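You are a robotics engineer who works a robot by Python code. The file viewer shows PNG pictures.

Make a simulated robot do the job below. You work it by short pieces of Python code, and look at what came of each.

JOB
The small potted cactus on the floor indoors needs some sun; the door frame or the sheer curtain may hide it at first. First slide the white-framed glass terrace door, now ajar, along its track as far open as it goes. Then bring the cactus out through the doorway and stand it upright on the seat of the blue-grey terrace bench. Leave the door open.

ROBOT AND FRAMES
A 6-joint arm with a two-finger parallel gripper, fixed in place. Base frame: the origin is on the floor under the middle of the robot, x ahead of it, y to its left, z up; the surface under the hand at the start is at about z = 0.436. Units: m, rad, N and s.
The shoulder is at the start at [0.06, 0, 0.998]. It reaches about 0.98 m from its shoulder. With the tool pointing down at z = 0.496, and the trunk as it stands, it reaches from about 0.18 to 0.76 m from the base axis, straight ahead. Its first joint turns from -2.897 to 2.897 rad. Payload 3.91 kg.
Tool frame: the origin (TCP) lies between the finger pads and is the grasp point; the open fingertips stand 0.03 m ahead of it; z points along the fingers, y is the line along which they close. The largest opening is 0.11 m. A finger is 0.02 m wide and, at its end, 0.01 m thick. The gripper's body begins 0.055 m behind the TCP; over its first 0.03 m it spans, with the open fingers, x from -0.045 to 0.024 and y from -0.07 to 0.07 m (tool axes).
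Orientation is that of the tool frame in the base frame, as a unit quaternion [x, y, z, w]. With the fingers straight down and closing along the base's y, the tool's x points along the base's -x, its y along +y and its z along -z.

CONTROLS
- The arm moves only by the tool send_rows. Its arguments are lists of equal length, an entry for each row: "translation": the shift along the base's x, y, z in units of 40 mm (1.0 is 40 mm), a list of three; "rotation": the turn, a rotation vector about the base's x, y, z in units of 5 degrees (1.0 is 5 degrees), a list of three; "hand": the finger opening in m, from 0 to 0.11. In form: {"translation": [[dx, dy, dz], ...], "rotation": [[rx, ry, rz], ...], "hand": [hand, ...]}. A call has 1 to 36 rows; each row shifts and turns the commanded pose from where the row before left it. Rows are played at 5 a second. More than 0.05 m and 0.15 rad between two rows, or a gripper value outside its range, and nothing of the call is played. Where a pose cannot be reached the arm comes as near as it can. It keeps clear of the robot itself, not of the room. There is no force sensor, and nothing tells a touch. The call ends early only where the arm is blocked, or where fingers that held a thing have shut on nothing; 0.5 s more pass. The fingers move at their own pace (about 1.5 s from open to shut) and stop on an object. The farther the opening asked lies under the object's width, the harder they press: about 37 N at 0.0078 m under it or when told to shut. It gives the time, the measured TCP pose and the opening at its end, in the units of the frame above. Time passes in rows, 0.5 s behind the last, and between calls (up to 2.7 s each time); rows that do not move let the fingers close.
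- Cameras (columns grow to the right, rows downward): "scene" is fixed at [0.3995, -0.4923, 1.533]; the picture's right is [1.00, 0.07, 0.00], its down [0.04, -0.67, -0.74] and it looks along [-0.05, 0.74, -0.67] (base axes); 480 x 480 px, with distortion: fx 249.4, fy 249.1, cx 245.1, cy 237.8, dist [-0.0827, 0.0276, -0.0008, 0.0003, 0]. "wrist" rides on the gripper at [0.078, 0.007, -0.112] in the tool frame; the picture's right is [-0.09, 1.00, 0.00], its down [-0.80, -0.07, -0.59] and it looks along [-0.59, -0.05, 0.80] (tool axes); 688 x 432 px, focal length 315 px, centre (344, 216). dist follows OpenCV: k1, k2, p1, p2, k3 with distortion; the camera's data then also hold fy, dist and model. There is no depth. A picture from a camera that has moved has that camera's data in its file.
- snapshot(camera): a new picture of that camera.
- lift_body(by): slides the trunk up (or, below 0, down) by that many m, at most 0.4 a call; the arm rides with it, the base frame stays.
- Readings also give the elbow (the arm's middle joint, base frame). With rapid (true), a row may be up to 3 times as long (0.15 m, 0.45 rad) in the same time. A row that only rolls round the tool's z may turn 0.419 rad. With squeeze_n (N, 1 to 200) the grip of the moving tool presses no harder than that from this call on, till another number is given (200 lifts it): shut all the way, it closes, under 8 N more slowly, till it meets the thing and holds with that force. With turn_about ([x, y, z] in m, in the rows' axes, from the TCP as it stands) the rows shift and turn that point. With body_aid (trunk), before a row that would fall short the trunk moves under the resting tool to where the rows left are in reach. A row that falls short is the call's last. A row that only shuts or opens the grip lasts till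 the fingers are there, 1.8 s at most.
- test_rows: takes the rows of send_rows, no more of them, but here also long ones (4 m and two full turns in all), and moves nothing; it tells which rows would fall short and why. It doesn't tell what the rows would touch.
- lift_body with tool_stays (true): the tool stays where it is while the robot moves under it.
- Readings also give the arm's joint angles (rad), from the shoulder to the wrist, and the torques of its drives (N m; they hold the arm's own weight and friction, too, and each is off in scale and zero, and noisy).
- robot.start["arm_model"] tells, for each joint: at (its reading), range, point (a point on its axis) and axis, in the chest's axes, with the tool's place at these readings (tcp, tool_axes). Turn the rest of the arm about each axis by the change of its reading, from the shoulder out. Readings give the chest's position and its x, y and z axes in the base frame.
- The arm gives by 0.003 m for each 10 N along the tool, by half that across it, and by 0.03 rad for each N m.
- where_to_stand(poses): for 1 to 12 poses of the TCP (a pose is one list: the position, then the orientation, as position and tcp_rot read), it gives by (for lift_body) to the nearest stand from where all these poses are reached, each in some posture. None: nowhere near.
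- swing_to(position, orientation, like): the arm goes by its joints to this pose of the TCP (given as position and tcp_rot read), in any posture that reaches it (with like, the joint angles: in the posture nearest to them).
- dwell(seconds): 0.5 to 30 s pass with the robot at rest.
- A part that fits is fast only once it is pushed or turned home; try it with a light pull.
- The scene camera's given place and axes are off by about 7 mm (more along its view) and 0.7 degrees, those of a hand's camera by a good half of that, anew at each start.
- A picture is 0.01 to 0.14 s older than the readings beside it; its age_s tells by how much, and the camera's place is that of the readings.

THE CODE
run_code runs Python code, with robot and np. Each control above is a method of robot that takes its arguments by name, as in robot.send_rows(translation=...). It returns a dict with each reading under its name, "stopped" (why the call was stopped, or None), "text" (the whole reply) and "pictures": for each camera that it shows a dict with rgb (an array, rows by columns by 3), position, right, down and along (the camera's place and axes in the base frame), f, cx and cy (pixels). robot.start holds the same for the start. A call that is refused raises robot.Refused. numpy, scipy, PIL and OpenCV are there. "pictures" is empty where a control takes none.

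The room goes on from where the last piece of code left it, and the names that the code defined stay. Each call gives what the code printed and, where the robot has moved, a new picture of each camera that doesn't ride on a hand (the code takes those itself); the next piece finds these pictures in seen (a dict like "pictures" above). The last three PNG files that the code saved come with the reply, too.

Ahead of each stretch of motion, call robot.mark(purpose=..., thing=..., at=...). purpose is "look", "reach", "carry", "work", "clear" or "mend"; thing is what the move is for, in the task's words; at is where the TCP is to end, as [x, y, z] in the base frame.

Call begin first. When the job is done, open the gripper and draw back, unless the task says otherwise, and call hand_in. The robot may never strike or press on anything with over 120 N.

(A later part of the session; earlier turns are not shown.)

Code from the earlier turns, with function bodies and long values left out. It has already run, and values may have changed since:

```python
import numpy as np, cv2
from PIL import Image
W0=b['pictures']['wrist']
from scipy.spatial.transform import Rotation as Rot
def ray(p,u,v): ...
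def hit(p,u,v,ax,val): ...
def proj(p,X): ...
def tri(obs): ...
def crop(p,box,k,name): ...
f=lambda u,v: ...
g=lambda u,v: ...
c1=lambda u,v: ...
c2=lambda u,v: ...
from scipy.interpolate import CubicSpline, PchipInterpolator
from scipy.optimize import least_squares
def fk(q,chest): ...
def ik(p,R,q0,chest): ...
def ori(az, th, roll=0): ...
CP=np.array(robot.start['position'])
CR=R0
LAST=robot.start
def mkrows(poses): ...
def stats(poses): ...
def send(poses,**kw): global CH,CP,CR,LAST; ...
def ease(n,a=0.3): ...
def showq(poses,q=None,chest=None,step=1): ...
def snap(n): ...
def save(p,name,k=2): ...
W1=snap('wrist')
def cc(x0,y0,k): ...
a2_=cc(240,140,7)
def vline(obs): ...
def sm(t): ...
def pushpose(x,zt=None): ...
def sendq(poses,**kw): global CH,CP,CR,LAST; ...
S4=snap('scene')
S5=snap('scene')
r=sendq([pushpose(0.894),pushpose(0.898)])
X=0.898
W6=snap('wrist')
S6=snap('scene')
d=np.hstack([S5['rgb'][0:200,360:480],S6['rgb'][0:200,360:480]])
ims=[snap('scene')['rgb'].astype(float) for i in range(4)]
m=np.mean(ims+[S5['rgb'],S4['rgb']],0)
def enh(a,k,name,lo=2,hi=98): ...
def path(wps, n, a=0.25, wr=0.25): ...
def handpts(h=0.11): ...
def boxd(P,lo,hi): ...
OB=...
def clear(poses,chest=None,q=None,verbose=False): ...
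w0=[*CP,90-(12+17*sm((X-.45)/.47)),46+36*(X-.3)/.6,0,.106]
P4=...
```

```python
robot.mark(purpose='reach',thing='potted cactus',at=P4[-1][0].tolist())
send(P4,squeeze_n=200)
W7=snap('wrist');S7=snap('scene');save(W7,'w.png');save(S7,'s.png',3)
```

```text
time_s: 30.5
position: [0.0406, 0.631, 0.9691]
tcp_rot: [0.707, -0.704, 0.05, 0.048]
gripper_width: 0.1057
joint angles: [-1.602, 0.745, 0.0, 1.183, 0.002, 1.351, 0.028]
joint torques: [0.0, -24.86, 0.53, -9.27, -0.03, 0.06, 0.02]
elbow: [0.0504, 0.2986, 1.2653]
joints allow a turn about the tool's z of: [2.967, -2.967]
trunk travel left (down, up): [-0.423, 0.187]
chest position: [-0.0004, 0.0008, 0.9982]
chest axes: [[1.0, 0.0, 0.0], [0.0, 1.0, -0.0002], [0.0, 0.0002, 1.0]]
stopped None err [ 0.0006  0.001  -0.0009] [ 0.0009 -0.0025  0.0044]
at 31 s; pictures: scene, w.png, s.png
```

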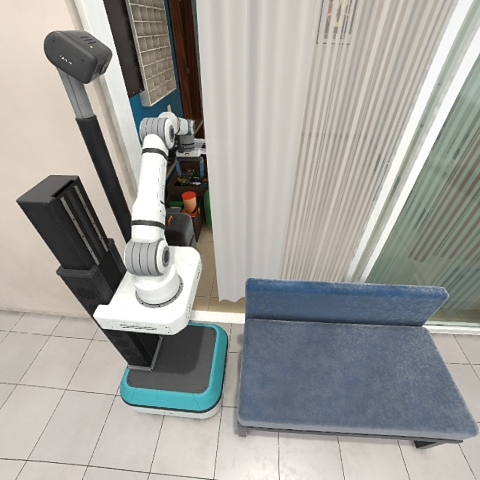

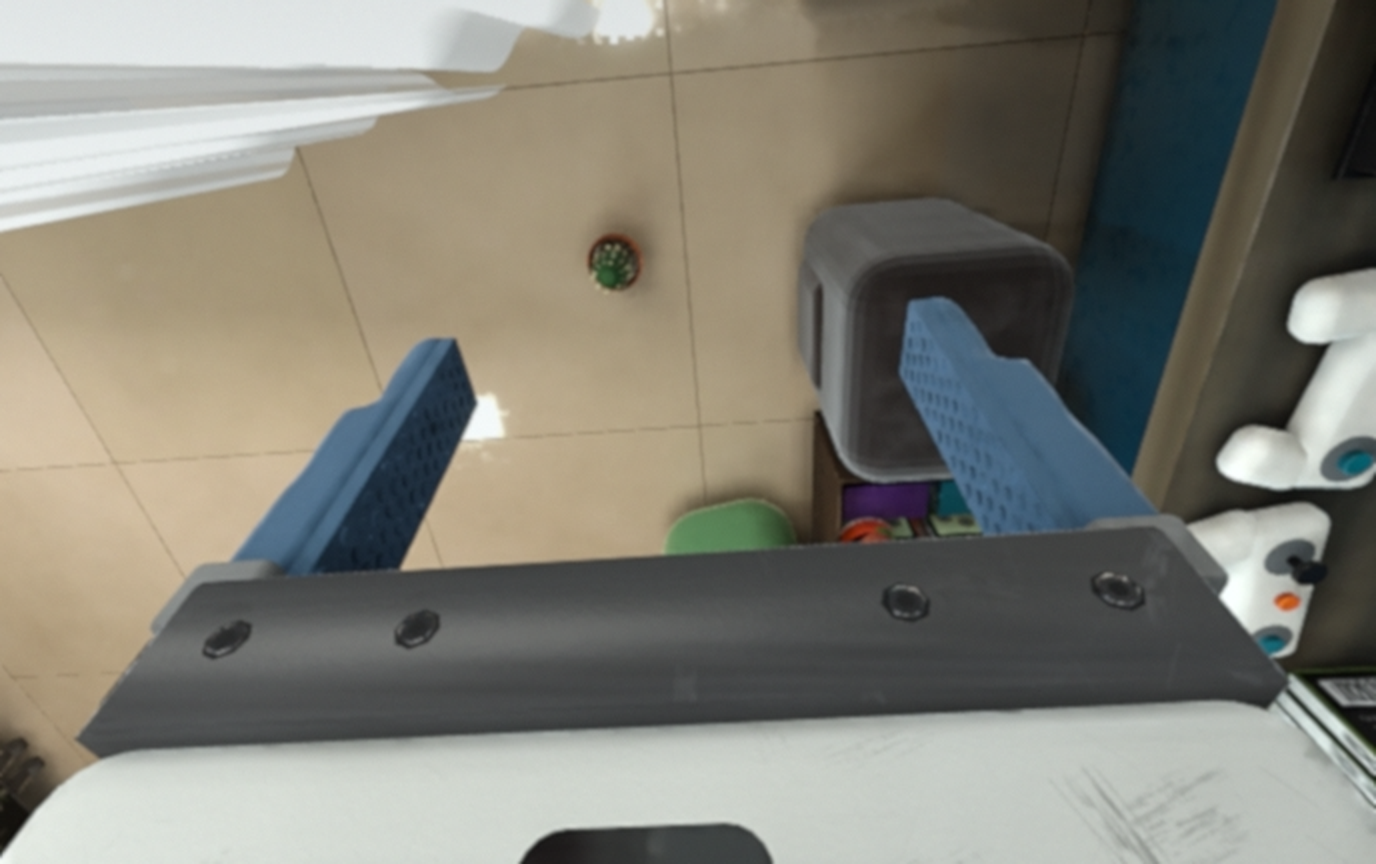

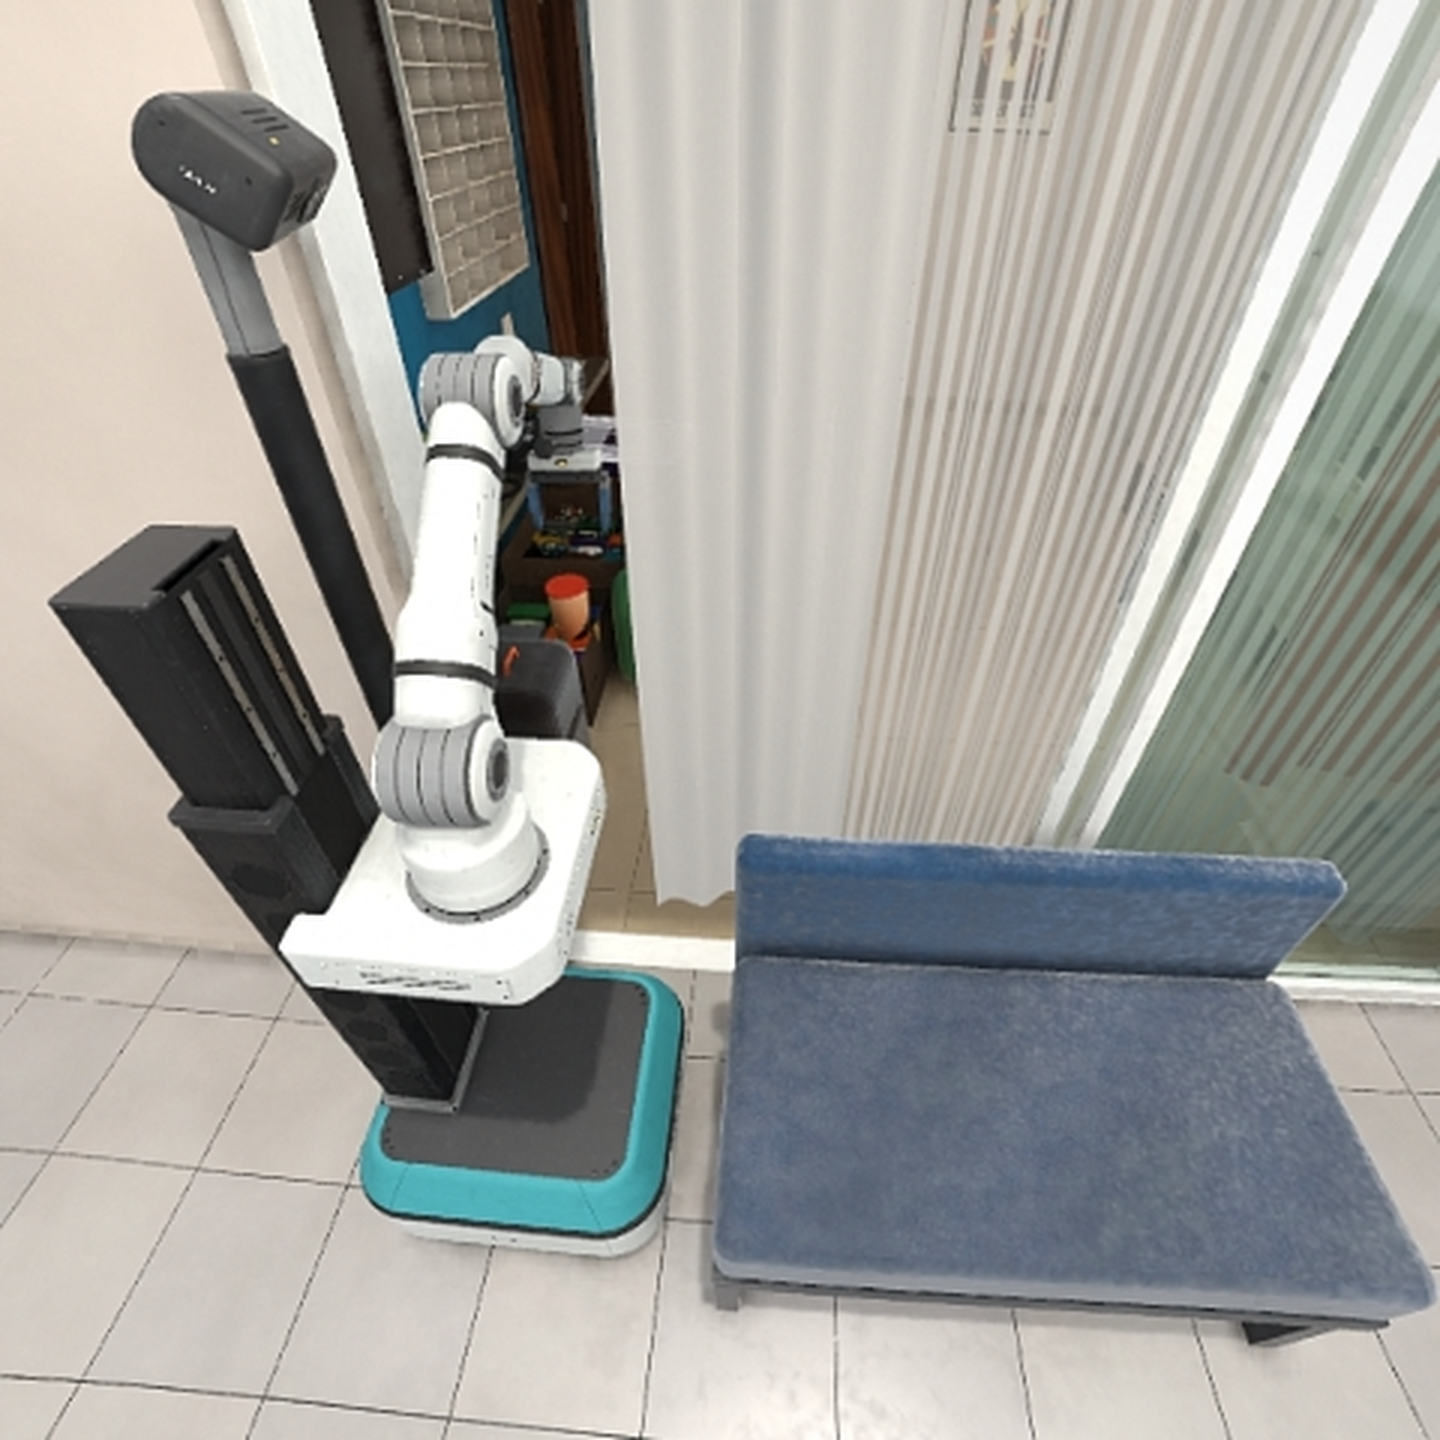

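```python
crop(W7,(280,105,335,160),18,'c1.png')
print(W7['position'])
for z in (0,.04,.06): print(z,hit(W7,*g(614,262),2,z),hit(W7,*g(588,262),2,z),hit(W7,*g(641,260),2,z))
print(hit(W7,*g(672,72),2,0),hit(W7,*g(700,426),2,0),hit(W1,*a2_(752,356),2,0))
for uv in [(590,35),(520,30),(500,68),(500,92),(440,82)]: print(hit(W7,*g(*uv),2,.04))
```

```text
[0.0324 0.5676 1.0894]
0 [0.2003 0.8165 0.    ] [0.245 0.813 0.   ] [0.1535 0.8168 0.    ]
0.04 [0.1941 0.8074 0.04  ] [0.2372 0.8039 0.04  ] [0.149  0.8076 0.04  ]
0.06 [0.191  0.8028 0.06  ] [0.2333 0.7994 0.06  ] [0.1468 0.8031 0.06  ]
[0.0736 0.5422 0.    ] [0.0764 1.1465 0.    ] [0.0771 1.1426 0.    ]
[0.1835 0.4882 0.04  ]
[0.2814 0.4739 0.04  ]
[0.3202 0.5173 0.04  ]
[0.3272 0.5475 0.04  ]
[0.4123 0.5275 0.04  ]
at 31 s; pictures: c1.png
```

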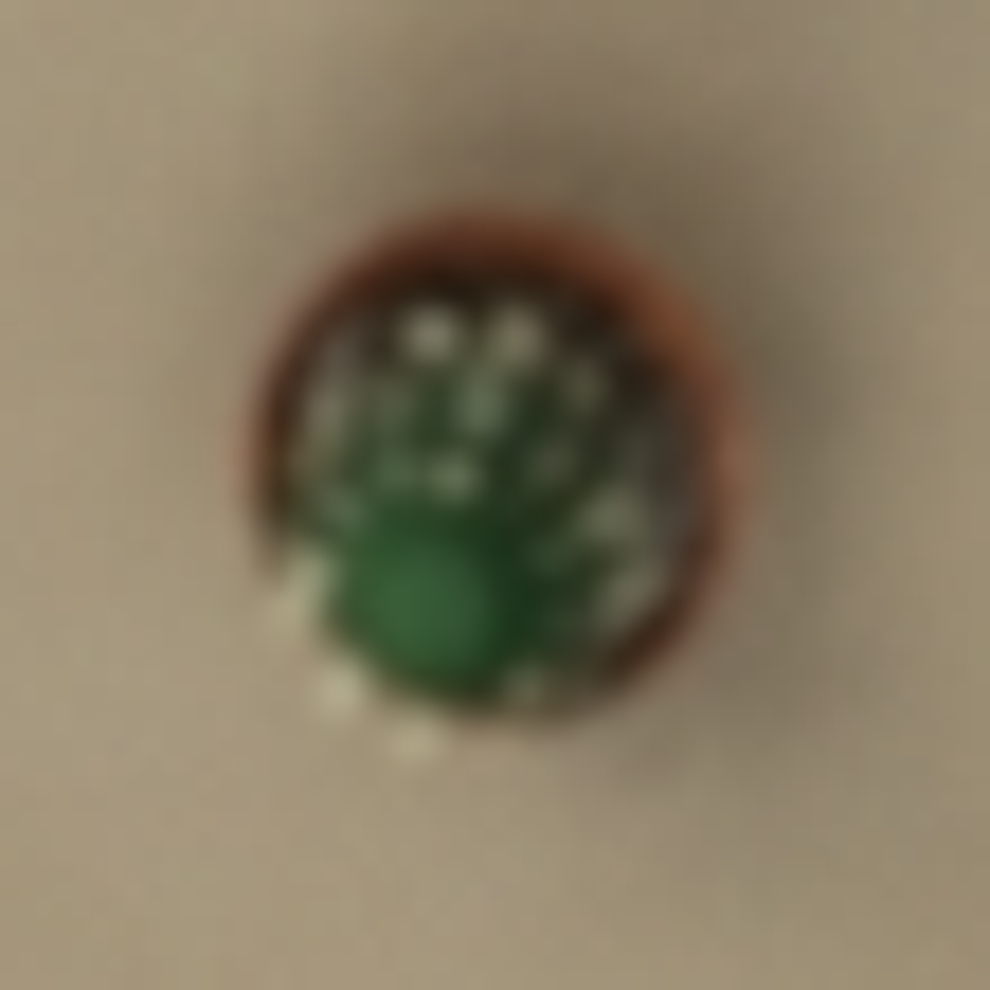

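```python
C=np.array([0.187,0.80,0.06])
for az in (58,65):
  for th in (52,58):
    R=ori(az,th);p=C-R.apply([0,0,.014])
    print(az,th,robot.where_to_stand(poses=[[*p,*R.as_quat()]])['text'])
    for cz in (.598,.576):
        q,e=ik(p,R,[-1.5,1.8,0,.6,-2,.5,2],np.array([0,0,cz]));print(cz,q.round(2),round(e,4),np.linalg.norm(p-R.apply([0,0,.205])-[.06,0,cz]))
    clear([(p,R,.11)],chest=[0,0,.576],q=q)
```

```text
58 52 by: None
0.598 [-1.52  1.92  0.    0.42 -1.67  0.39  2.  ] 0.0 0.7688084816234318
0.576 [-1.52  1.81  0.    0.6  -1.84  0.41  2.19] 0.0 0.757503132265712
{'jamb': (0.077, 'elbow', 0), 'wall': (0.096, 'elbow', 0), 'curt': (0.018, 'fore', 0), 'door': (0.714, 'elbow', 0), 'fixed': (0.779, 'elbow', 0), 'back': (0.227, 'upper', 0), 'seat': (0.227, 'upper', 0), 'floor': (0.042, 'hand', 0), 'case': (0.187, 'hand', 0), 'sill': (0.227, 'hand', 0)}
58 58 by: None
0.598 [-1.53  1.96  0.    0.41 -1.92  0.46  2.25] 0.0 0.7691949825446508
0.576 [-1.53  1.84  0.    0.61 -2.06  0.49  2.41] 0.0 0.7573501325028054
{'jamb': (0.073, 'elbow', 0), 'wall': (0.092, 'elbow', 0), 'curt': (0.024, 'fore', 0), 'door': (0.718, 'elbow', 0), 'fixed': (0.783, 'elbow', 0), 'back': (0.23, 'upper', 0), 'seat': (0.229, 'upper', 0), 'floor': (0.043, 'hand', 0), 'case': (0.184, 'hand', 0), 'sill': (0.217, 'fore', 0)}
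65 52 by: None
0.598 [-1.49  1.86  0.    0.55 -2.06  0.31  2.3 ] 0.0 0.7613693555829744
0.576 [-1.49  1.77  0.    0.69 -2.18  0.34  2.43] 0.0 0.7499518715204808
{'jamb': (0.088, 'elbow', 0), 'wall': (0.107, 'elbow', 0), 'curt': (0.001, 'fore', 0), 'door': (0.703, 'elbow', 0), 'fixed': (0.768, 'elbow', 0), 'back': (0.22, 'upper', 0), 'seat': (0.22, 'elbow', 0), 'floor': (0.042, 'hand', 0), 'case': (0.196, 'hand', 0), 'sill': (0.218, 'hand', 0)}
65 58 by: None
0.598 [-1.49  1.89  0.    0.55 -2.31  0.41  2.55] 0.0 0.761190165292944
0.576 [-1.49  1.8   0.    0.7  -2.38  0.45  2.63] 0.0 0.7492187729687843
{'jamb': (0.085, 'elbow', 0), 'wall': (0.104, 'elbow', 0), 'curt': (0.005, 'fore', 0), 'door': (0.706, 'elbow', 0), 'fixed': (0.771, 'elbow', 0), 'back': (0.222, 'upper', 0), 'seat': (0.221, 'elbow', 0), 'floor': (0.043, 'hand', 0), 'case': (0.195, 'hand', 0), 'sill': (0.209, 'fore', 0)}
at 31 s; pictures: scene
```

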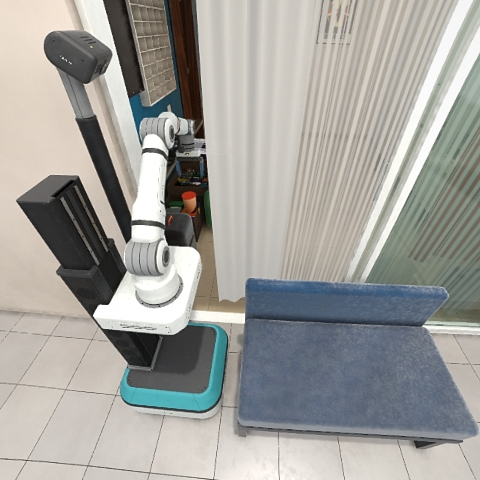

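```python
import time
t0=time.time()
for az in (81,68):
  for th in (30,40,48,56,64):
    out=[]
    for back in (0,.015,.03,.05,.08):
        R=ori(az,th);p=C-R.apply([0,0,back])
        out.append(robot.where_to_stand(poses=[[*map(float,p),*map(float,R.as_quat())]])['text'])
    print(az,th,out)
print(time.time()-t0)
```

```text
81 30 ['by: None', 'by: None', 'by: None', 'by: None', 'by: -0.4']
81 40 ['by: None', 'by: None', 'by: None', 'by: -0.4', 'by: -0.4']
81 48 ['by: None', 'by: None', 'by: None', 'by: -0.4', 'by: -0.4']
81 56 ['by: None', 'by: None', 'by: None', 'by: -0.4', 'by: -0.4']
81 64 ['by: None', 'by: None', 'by: None', 'by: -0.4', 'by: -0.4']
68 30 ['by: None', 'by: None', 'by: None', 'by: None', 'by: -0.4']
68 40 ['by: None', 'by: None', 'by: None', 'by: None', 'by: -0.4']
68 48 ['by: None', 'by: None', 'by: None', 'by: -0.4', 'by: -0.4']
68 56 ['by: None', 'by: None', 'by: None', 'by: -0.4', 'by: -0.4']
68 64 ['by: None', 'by: None', 'by: None', 'by: -0.4', 'by: -0.4']
7.397414922714233
at 31 s; pictures: scene
```

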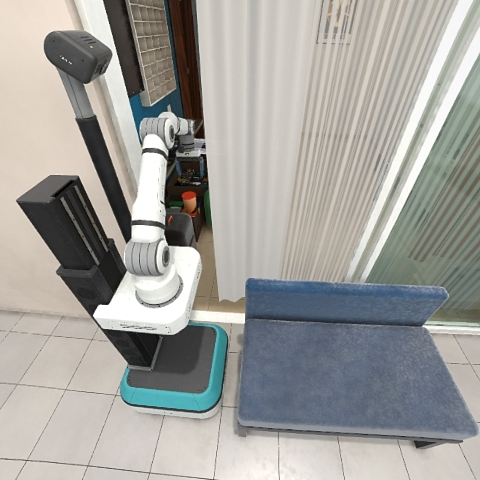

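```python
robot.mark(purpose='reach',thing='potted cactus',at=[0.04,0.63,0.548])
r=robot.lift_body(by=-0.4);print(r['text'])
W8a=snap('wrist')
dn=r['trunk travel left (down, up)'][0]
r=robot.lift_body(by=dn+0.001);print(r['text']);LAST=r
W8=snap('wrist');S8=snap('scene');save(W8,'w.png');save(S8,'s.png',3)
```

```text
time_s: 35.7
position: [0.0399, 0.6309, 0.5694]
tcp_rot: [0.707, -0.704, 0.05, 0.047]
gripper_width: 0.1057
joint angles: [-1.602, 0.744, 0.0, 1.185, 0.002, 1.349, 0.028]
joint torques: [0.19, -23.47, 0.82, -9.76, -0.07, -0.02, 0.02]
elbow: [0.0483, 0.2997, 0.8672]
trunk travel left (down, up): [-0.023, 0.587]
chest position: [0.0005, -0.0006, 0.5982]
chest axes: [[1.0, 0.0, 0.0001], [0.0, 1.0, -0.0001], [-0.0001, 0.0001, 1.0]]
time_s: 36.6
position: [0.0401, 0.6302, 0.5476]
tcp_rot: [0.707, -0.704, 0.05, 0.047]
gripper_width: 0.1057
joint angles: [-1.602, 0.744, 0.0, 1.183, 0.002, 1.351, 0.028]
joint torques: [0.04, -24.03, 0.62, -9.36, -0.03, -0.01, 0.04]
elbow: [0.0503, 0.2997, 0.8411]
trunk travel left (down, up): [-0.001, 0.609]
chest position: [-0.0005, -0.0011, 0.5761]
chest axes: [[1.0, 0.0, 0.0001], [0.0, 1.0, -0.0001], [-0.0001, 0.0001, 1.0]]
at 37 s; pictures: scene, w.png, s.png
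```

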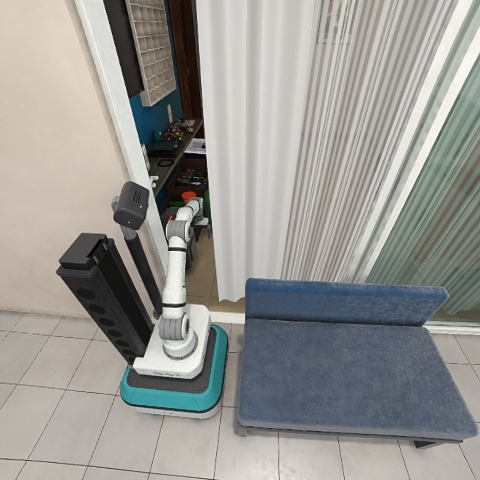

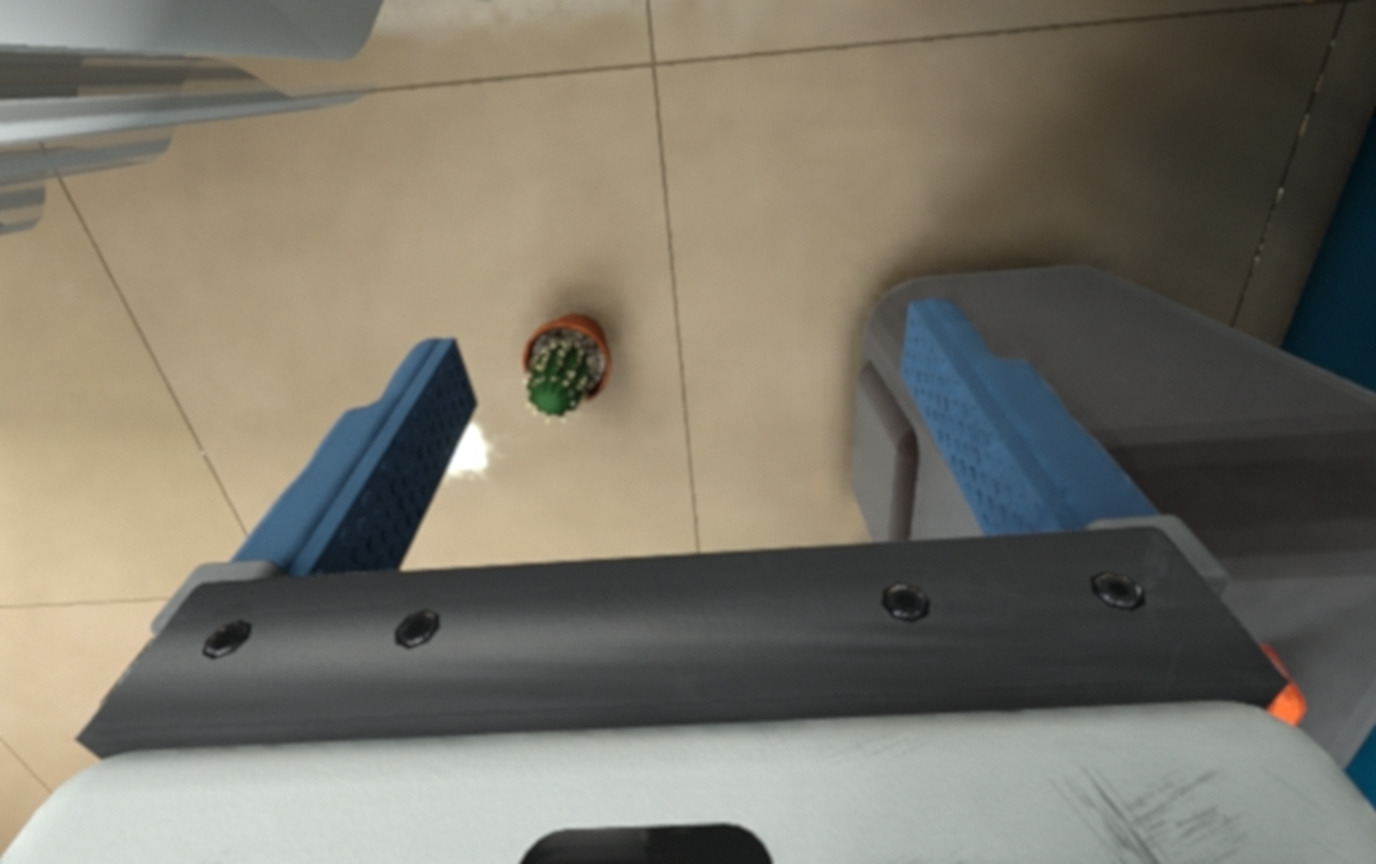

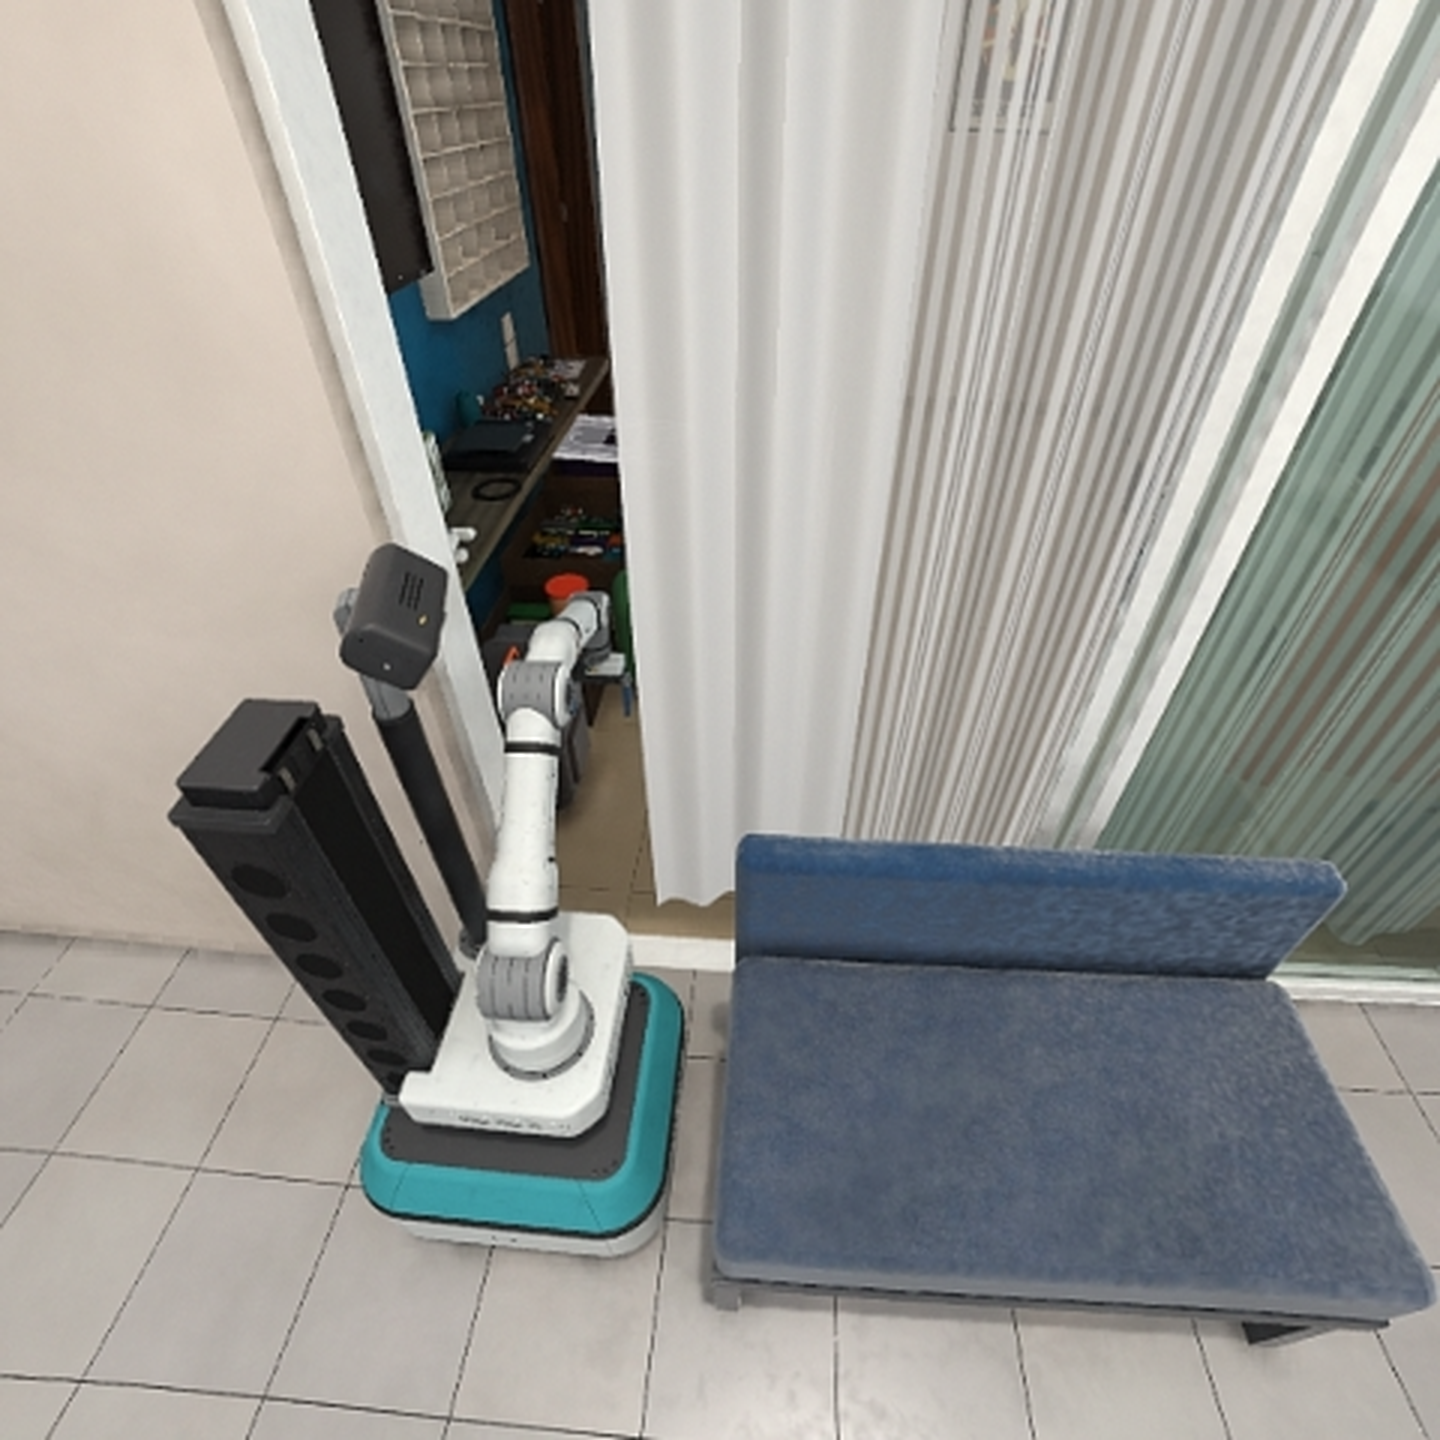

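```python
CP=np.array([0.04,0.63,0.548])
crop(W8,(250,148,320,218),14,'c1.png')
b7=cc(280,105,18)
print('rim',tri([(W7,*b7(495,478)),(W8,*g(567,362))]))
print('top',tri([(W7,*b7(430,603)),(W8,*g(549,398))]))
print('tile',tri([(W7,*g(672,72)),(W8,*g(654,65))]))
for az,th in ((60,56),(68,54)):
    R=ori(az,th);p=C-R.apply([0,0,.012]);d=np.array([np.cos(np.radians(az)),np.sin(np.radians(az)),0])
    pre=p-0.09*d+[0,0,.05]
    PP=path([[*CP,90,-8,0,.106],[.08,.65,.3,68,20,0,.11],[*pre,az,th-6,0,.11],[*p,az,th,0,.11]],26)
    print(stats(PP));showq(PP,step=4);print(robot.test_rows(**mkrows(PP))['text'])
```

```text
rim (array([0.1875, 0.8026, 0.0695]), [np.float64(0.0015), np.float64(0.0015)])
top (array([0.1881, 0.8026, 0.1547]), [np.float64(0.0015), np.float64(0.0015)])
tile (array([ 0.0793,  0.5411, -0.1306]), [np.float64(0.0021), np.float64(0.0021)])
(26, np.float64(0.026312019120540053), np.float64(0.07755663384309017))
0 [0.04  0.63  0.545] [-1.6   0.75  0.    1.19  0.    1.34  0.03] 0.0 el [0.05 0.3  0.84] wr [0.04  0.658 0.748]
4 [0.048 0.632 0.477] [-1.59  0.75  0.    1.36  0.    1.05  0.15] 0.0 el [0.05 0.3  0.84] wr [0.049 0.636 0.682]
8 [0.064 0.64  0.376] [-1.58  0.84  0.    1.54 -0.09  0.6   0.37] 0.0 el [0.06 0.32 0.82] wr [0.054 0.606 0.578]
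12 [0.085 0.653 0.278] [-1.58  0.99  0.    1.6  -0.74  0.24  1.12] 0.0 el [0.06 0.35 0.76] wr [0.053 0.58  0.467]
16 [0.111 0.68  0.181] [-1.59  1.25  0.    1.51 -2.19  0.4   2.64] 0.0 el [0.05 0.39 0.67] wr [0.048 0.565 0.339]
20 [0.146 0.726 0.103] [-1.56  1.54  0.    1.18 -2.33  0.56  2.75] 0.0 el [0.06 0.4  0.55] wr [0.065 0.587 0.23 ]
24 [0.18  0.788 0.068] [-1.52  1.81  0.    0.65 -2.1   0.45  2.42] 0.0 el [0.08 0.38 0.45] wr [0.095 0.641 0.183]
25 [0.182 0.791 0.067] [-1.51  1.83  0.    0.6  -2.06  0.44  2.38] 0.0 el [0.08 0.38 0.44] wr [0.097 0.644 0.181]
every row is in reach
(26, np.float64(0.02723837264109853), np.float64(0.06987797863968291))
0 [0.04  0.63  0.545] [-1.6   0.75  0.    1.19  0.    1.34  0.03] 0.0 el [0.05 0.3  0.84] wr [0.04  0.657 0.748]
4 [0.046 0.632 0.478] [-1.59  0.75  0.    1.36  0.    1.05  0.17] 0.0 el [0.05 0.3  0.84] wr [0.047 0.636 0.683]
8 [0.063 0.64  0.378] [-1.58  0.83  0.    1.53 -0.1   0.61  0.43] 0.0 el [0.06 0.32 0.82] wr [0.051 0.606 0.58 ]
12 [0.085 0.653 0.28 ] [-1.58  0.99  0.    1.6  -0.69  0.23  1.04] 0.0 el [0.06 0.35 0.76] wr [0.055 0.58  0.469]
16 [0.119 0.677 0.181] [-1.55  1.23  0.    1.53 -2.43  0.34  2.74] 0.0 el [0.07 0.39 0.67] wr [0.072 0.559 0.342]
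20 [0.158 0.721 0.103] [-1.5   1.51  0.    1.24 -2.63  0.51  2.89] 0.0 el [0.09 0.4  0.56] wr [0.099 0.576 0.235]
24 [0.182 0.788 0.068] [-1.48  1.77  0.    0.73 -2.42  0.36  2.63] 0.0 el [0.1  0.38 0.46] wr [0.12  0.634 0.189]
25 [0.183 0.791 0.067] [-1.47  1.78  0.    0.69 -2.39  0.34  2.59] 0.0 el [0.1  0.38 0.46] wr [0.121 0.637 0.188]
every row is in reach
at 37 s; pictures: scene, c1.png
```

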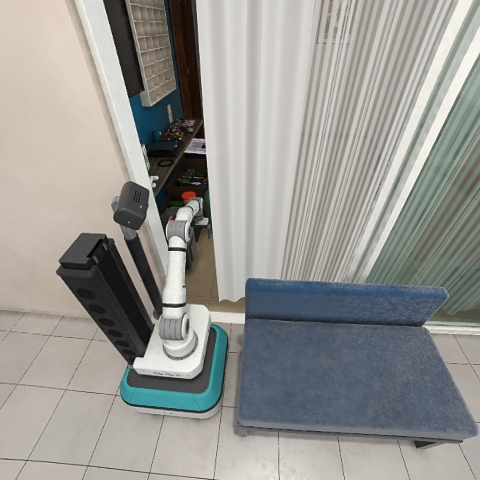

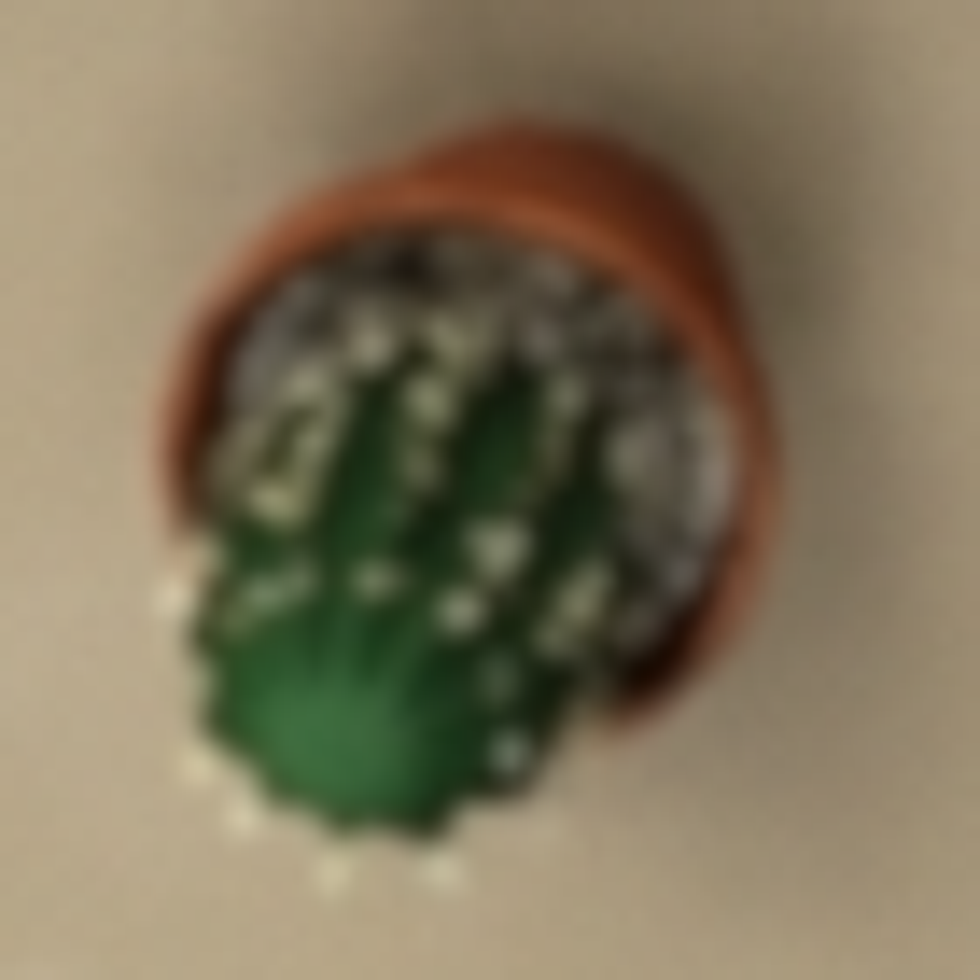

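```python
def tpath(wps,vmax=0.04,wmax=0.11,jmax=0.2,a=0.25,q=None,nmin=1):
    w=np.array(wps,float);d=[0]
    for i in range(1,len(w)):
        ang=(ori(*w[i,3:6])*ori(*w[i-1,3:6]).inv()).magnitude()
        d.append(d[-1]+np.hypot(np.linalg.norm(w[i,:3]-w[i-1,:3]),0.25*ang))
    sp=PchipInterpolator(np.array(d)/d[-1],w)
    u=np.linspace(0,1,81);V=sp(u)
    q=np.array(LAST['joint angles']) if q is None else q; chest=np.array(LAST['chest position']);Q=[]
    for v in V:
        q,e=ik(v[:3],ori(*v[3:6]),q,chest);Q.append(q)
    c=[0]
    for i in range(1,len(u)):
        k=np.array([np.linalg.norm(V[i,:3]-V[i-1,:3])/vmax,(ori(*V[i,3:6])*ori(*V[i-1,3:6]).inv()).magnitude()/wmax,np.abs(Q[i]-Q[i-1]).max()/jmax])
        c.append(c[-1]+(k**4).sum()**.25)
    n=max(nmin,int(np.ceil(c[-1]/(1-2*a*(1-2/np.pi)))))
    uu=np.interp(ease(n,a)*c[-1],c,u)
    return [(v[:3],ori(*v[3:6]),float(np.clip(v[6],0,0.11))) for v in sp(uu)]
C=np.array([0.1875,0.8026,0.06]);AZ,TH=60,57
R=ori(AZ,TH);pg=C-R.apply([0,0,.012]);dh=np.array([np.cos(np.radians(AZ)),np.sin(np.radians(AZ)),0])
pre=pg-0.075*dh+[0,0,.04]
P5=tpath([[*CP,90,-8,0,.106],[.105,.655,.30,55,22,0,.11],[*pre,AZ,TH-6,0,.11]],vmax=.042,jmax=.26,a=.2)
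print(stats(P5));showq(P5,step=2);clear(P5);print(robot.test_rows(**mkrows(P5))['text'])
```

```text
(20, np.float64(0.032449196024832545), np.float64(0.10049944817797317))
0 [0.041 0.63  0.544] [-1.6   0.75  0.    1.19  0.01  1.34  0.04] 0.0 el [0.05 0.3  0.84] wr [0.042 0.657 0.747]
2 [0.051 0.631 0.512] [-1.58  0.74  0.    1.29  0.01  1.18  0.15] 0.0 el [0.06 0.3  0.85] wr [0.053 0.645 0.716]
4 [0.064 0.634 0.463] [-1.57  0.75  0.    1.41 -0.01  0.96  0.32] 0.0 el [0.06 0.3  0.84] wr [0.063 0.629 0.667]
6 [0.079 0.639 0.407] [-1.56  0.8   0.    1.5  -0.1   0.72  0.54] 0.0 el [0.06 0.31 0.83] wr [0.065 0.614 0.61 ]
8 [0.094 0.648 0.345] [-1.56  0.89  0.    1.55 -0.33  0.49  0.85] 0.0 el [0.06 0.33 0.8 ] wr [0.063 0.601 0.542]
10 [0.107 0.657 0.291] [-1.57  0.99  0.    1.57 -0.75  0.34  1.29] 0.0 el [0.06 0.35 0.77] wr [0.061 0.59  0.479]
12 [0.116 0.667 0.251] [-1.57  1.08  0.    1.54 -1.24  0.3   1.78] 0.0 el [0.06 0.37 0.73] wr [0.059 0.586 0.431]
14 [0.125 0.681 0.209] [-1.57  1.19  0.    1.48 -1.72  0.34  2.25] 0.0 el [0.06 0.38 0.69] wr [0.058 0.585 0.377]
16 [0.136 0.706 0.154] [-1.57  1.36  0.    1.35 -2.11  0.45  2.59] 0.0 el [0.06 0.4  0.62] wr [0.06  0.587 0.302]
18 [0.144 0.726 0.112] [-1.56  1.51  0.    1.2  -2.28  0.53  2.71] 0.0 el [0.06 0.4  0.56] wr [0.064 0.591 0.244]
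19 [0.145 0.729 0.107] [-1.56  1.53  0.    1.17 -2.31  0.54  2.73] 0.0 el [0.06 0.4  0.55] wr [0.065 0.591 0.236]
{'jamb': (0.052, 'elbow', 0), 'wall': (0.066, 'elbow', 0), 'curt': (0.008, 'hand', 12), 'door': (0.727, 'hand', 16), 'fixed': (0.797, 'elbow', 19), 'back': (0.238, 'upper', 19), 'seat': (0.26, 'upper', 19), 'floor': (0.08, 'hand', 19), 'case': (0.148, 'hand', 3), 'sill': (0.183, 'hand', 19)}
every row is in reach
at 37 s; pictures: scene
```

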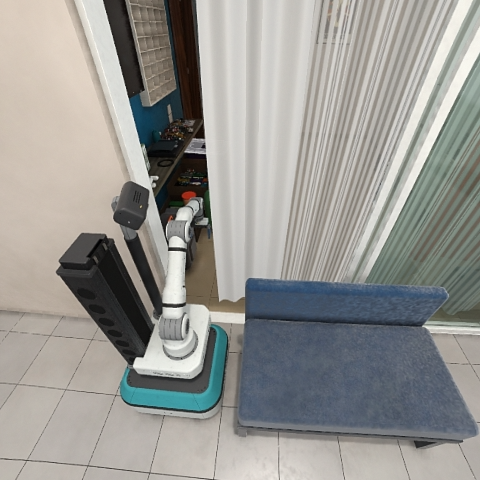

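```python
robot.mark(purpose='reach',thing='potted cactus',at=pre.tolist())
send(P5)
W9=snap('wrist');S9=snap('scene');save(W9,'w.png')
```

```text
time_s: 41.0
position: [0.1457, 0.7289, 0.1049]
tcp_rot: [-0.451, 0.781, 0.214, 0.374]
gripper_width: 0.1087
joint angles: [-1.562, 1.529, 0.0, 1.178, -2.309, 0.546, 2.728]
joint torques: [0.23, -27.26, 0.36, -6.58, -0.25, 0.68, 0.07]
elbow: [0.0656, 0.3998, 0.5566]
joints allow a turn about the tool's z of: [0.175, -5.76]
trunk travel left (down, up): [-0.001, 0.609]
chest position: [-0.0005, -0.0011, 0.5761]
chest axes: [[1.0, 0.0, 0.0], [0.0, 1.0, -0.0001], [0.0, 0.0001, 1.0]]
stopped None err [ 0.0007 -0.     -0.0016] [-0.0004 -0.0033 -0.0013]
at 41 s; pictures: scene, w.png
```

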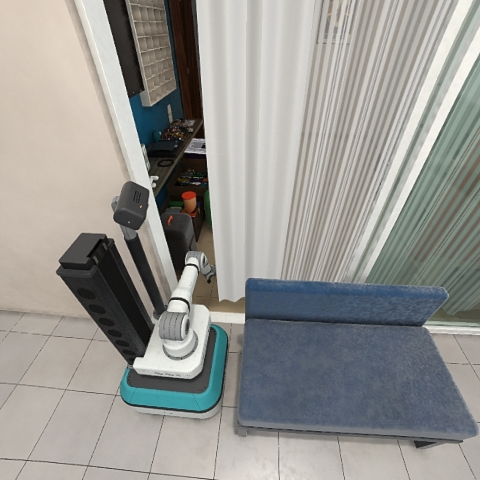

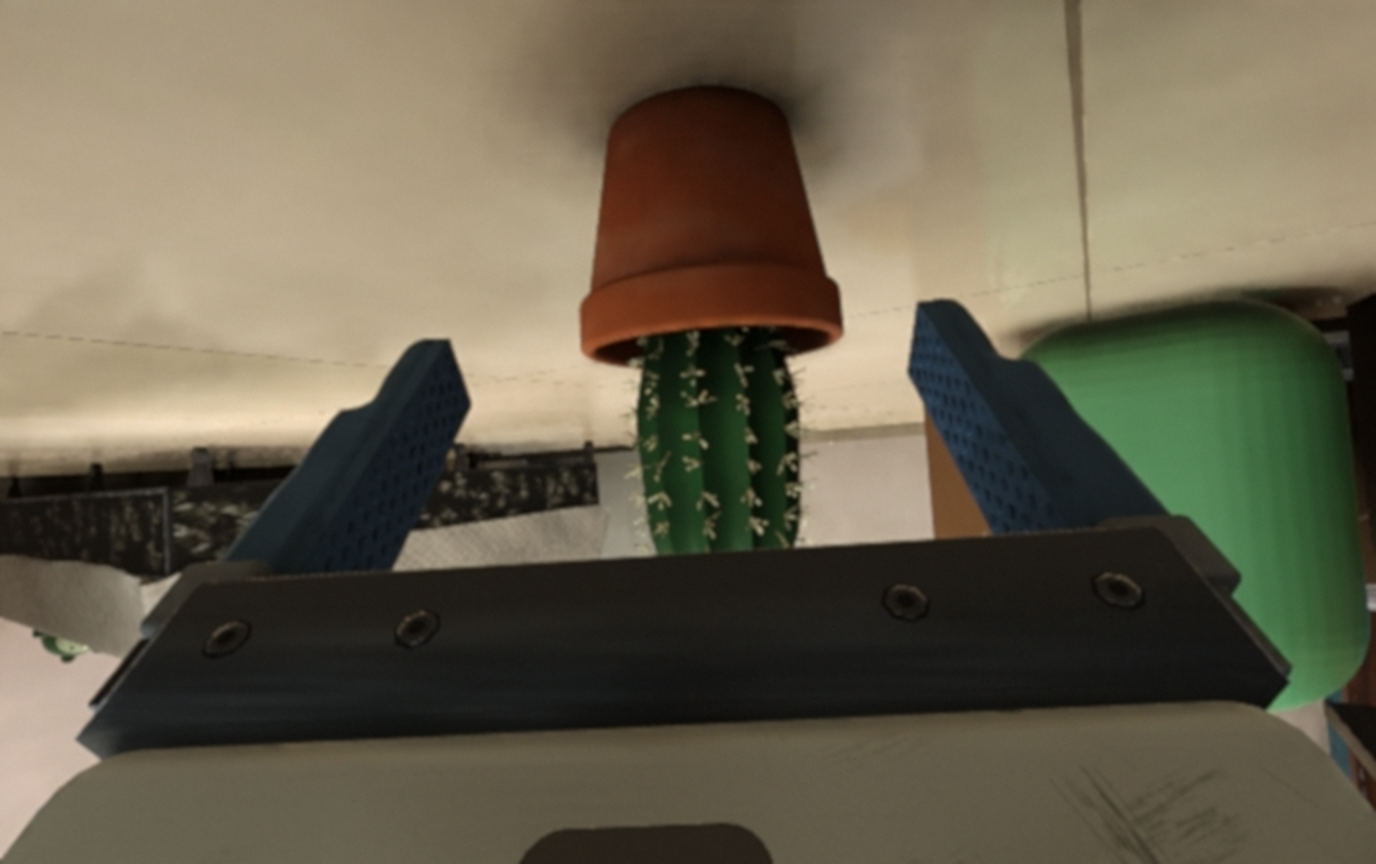

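```python
im=cv2.convertScaleAbs(W9['rgb'],alpha=1.8)
Image.fromarray(im[30:210,270:440]).resize((170*7,180*7),Image.BICUBIC).save('c1.png')
Image.fromarray(im[135:235,160:540]).resize((380*4,400),Image.BICUBIC).save('c2.png')
b8=cc(250,148,14)
obs=[]
for uv in [(582,347),(600,362),(625,365),(843,330),(825,346),(795,355)]: obs.append((W9,g(*uv),'top'))
for uv in [(582,303),(600,288),(650,272),(715,263),(780,264),(820,273),(837,285)]: obs.append((W9,g(*uv),'low'))
for uv in [(611,128),(630,107),(665,92),(705,85),(745,89),(775,102),(787,118)]: obs.append((W9,g(*uv),'base'))
for uv in [(160,450),(180,545),(780,480),(740,630),(640,728)]: obs.append((W8,b8(*uv),'top'))
for uv in [(300,205),(380,172)]: obs.append((W8,b8(*uv),'low'))
for uv in [(520,122),(600,135),(680,195)]: obs.append((W8,b8(*uv),'base'))
def res(x):
    cx,cy,zt,zl,rr,rb=x;o=[]
    for p,uv,k in obs:
        z,r={'top':(zt,rr),'low':(zl,rr),'base':(0,rb)}[k]
        t=np.linspace(0,2*np.pi,3000);P=np.c_[cx+r*np.cos(t),cy+r*np.sin(t),z+0*t]
        U=proj(p,P);dd=np.linalg.norm(U-uv,axis=1).min()
        h=hit(p,*uv,2,z);o.append(dd*np.sign(np.hypot(h[0]-cx,h[1]-cy)-r))
    return o
s=least_squares(res,[.1875,.8026,.072,.058,.0425,.031],diff_step=1e-3);print(s.x,np.round(s.fun,1))
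Rm=Rot.from_quat(LAST['tcp_rot']);pm=np.array(LAST['position'])
print('pot in tool',Rm.inv().apply(np.array([s.x[0],s.x[1],.065])-pm))
WT={**W9,'position':Rm.inv().apply(W9['position']-pm),'right':Rm.inv().apply(W9['right']),'down':Rm.inv().apply(W9['down']),'along':Rm.inv().apply(W9['along'])}
print(WT['position'])
for a,b,x in (((449,339),(917,303),.01),((471,404),(908,371),-.01),((200,584),(1155,527),.024),((227,639),(1117,590),.024),((416,628),(905,602),.024)):
    A=hit(WT,*g(*a),0,x);B=hit(WT,*g(*b),0,x);print(A,B,(A+B)/2)
```

```text
[0.1841 0.806  0.0753 0.06   0.0452 0.0322] [ 0.9  0.1 -0.3  0.6  0.5  0.6 -0.6 -0.1  0.2  0.5  0.2 -0.5 -0.6 -0.7
 -0.2 -0.2  0.4  0.4  0.6  0.6  0.8  0.3 -0.7 -1.6 -1.3  0.7  0.3 -0.
 -0.7 -1.8]
pot in tool [-0.023   0.0055  0.092 ]
[ 0.0772  0.0067 -0.1123]
[ 0.01   -0.0577  0.0248] [0.01   0.0543 0.0234] [ 0.01   -0.0017  0.0241]
[-0.01   -0.0586  0.0262] [-0.01    0.0553  0.0259] [-0.01   -0.0017  0.026 ]
[ 0.024  -0.056  -0.0629] [ 0.024   0.0529 -0.0635] [ 0.024  -0.0015 -0.0632]
[ 0.024  -0.0476 -0.0711] [ 0.024   0.0446 -0.0714] [ 0.024  -0.0015 -0.0713]
[ 0.024  -0.0268 -0.0711] [ 0.024   0.0239 -0.0714] [ 0.024  -0.0015 -0.0712]
at 41 s; pictures: c1.png, c2.png
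```

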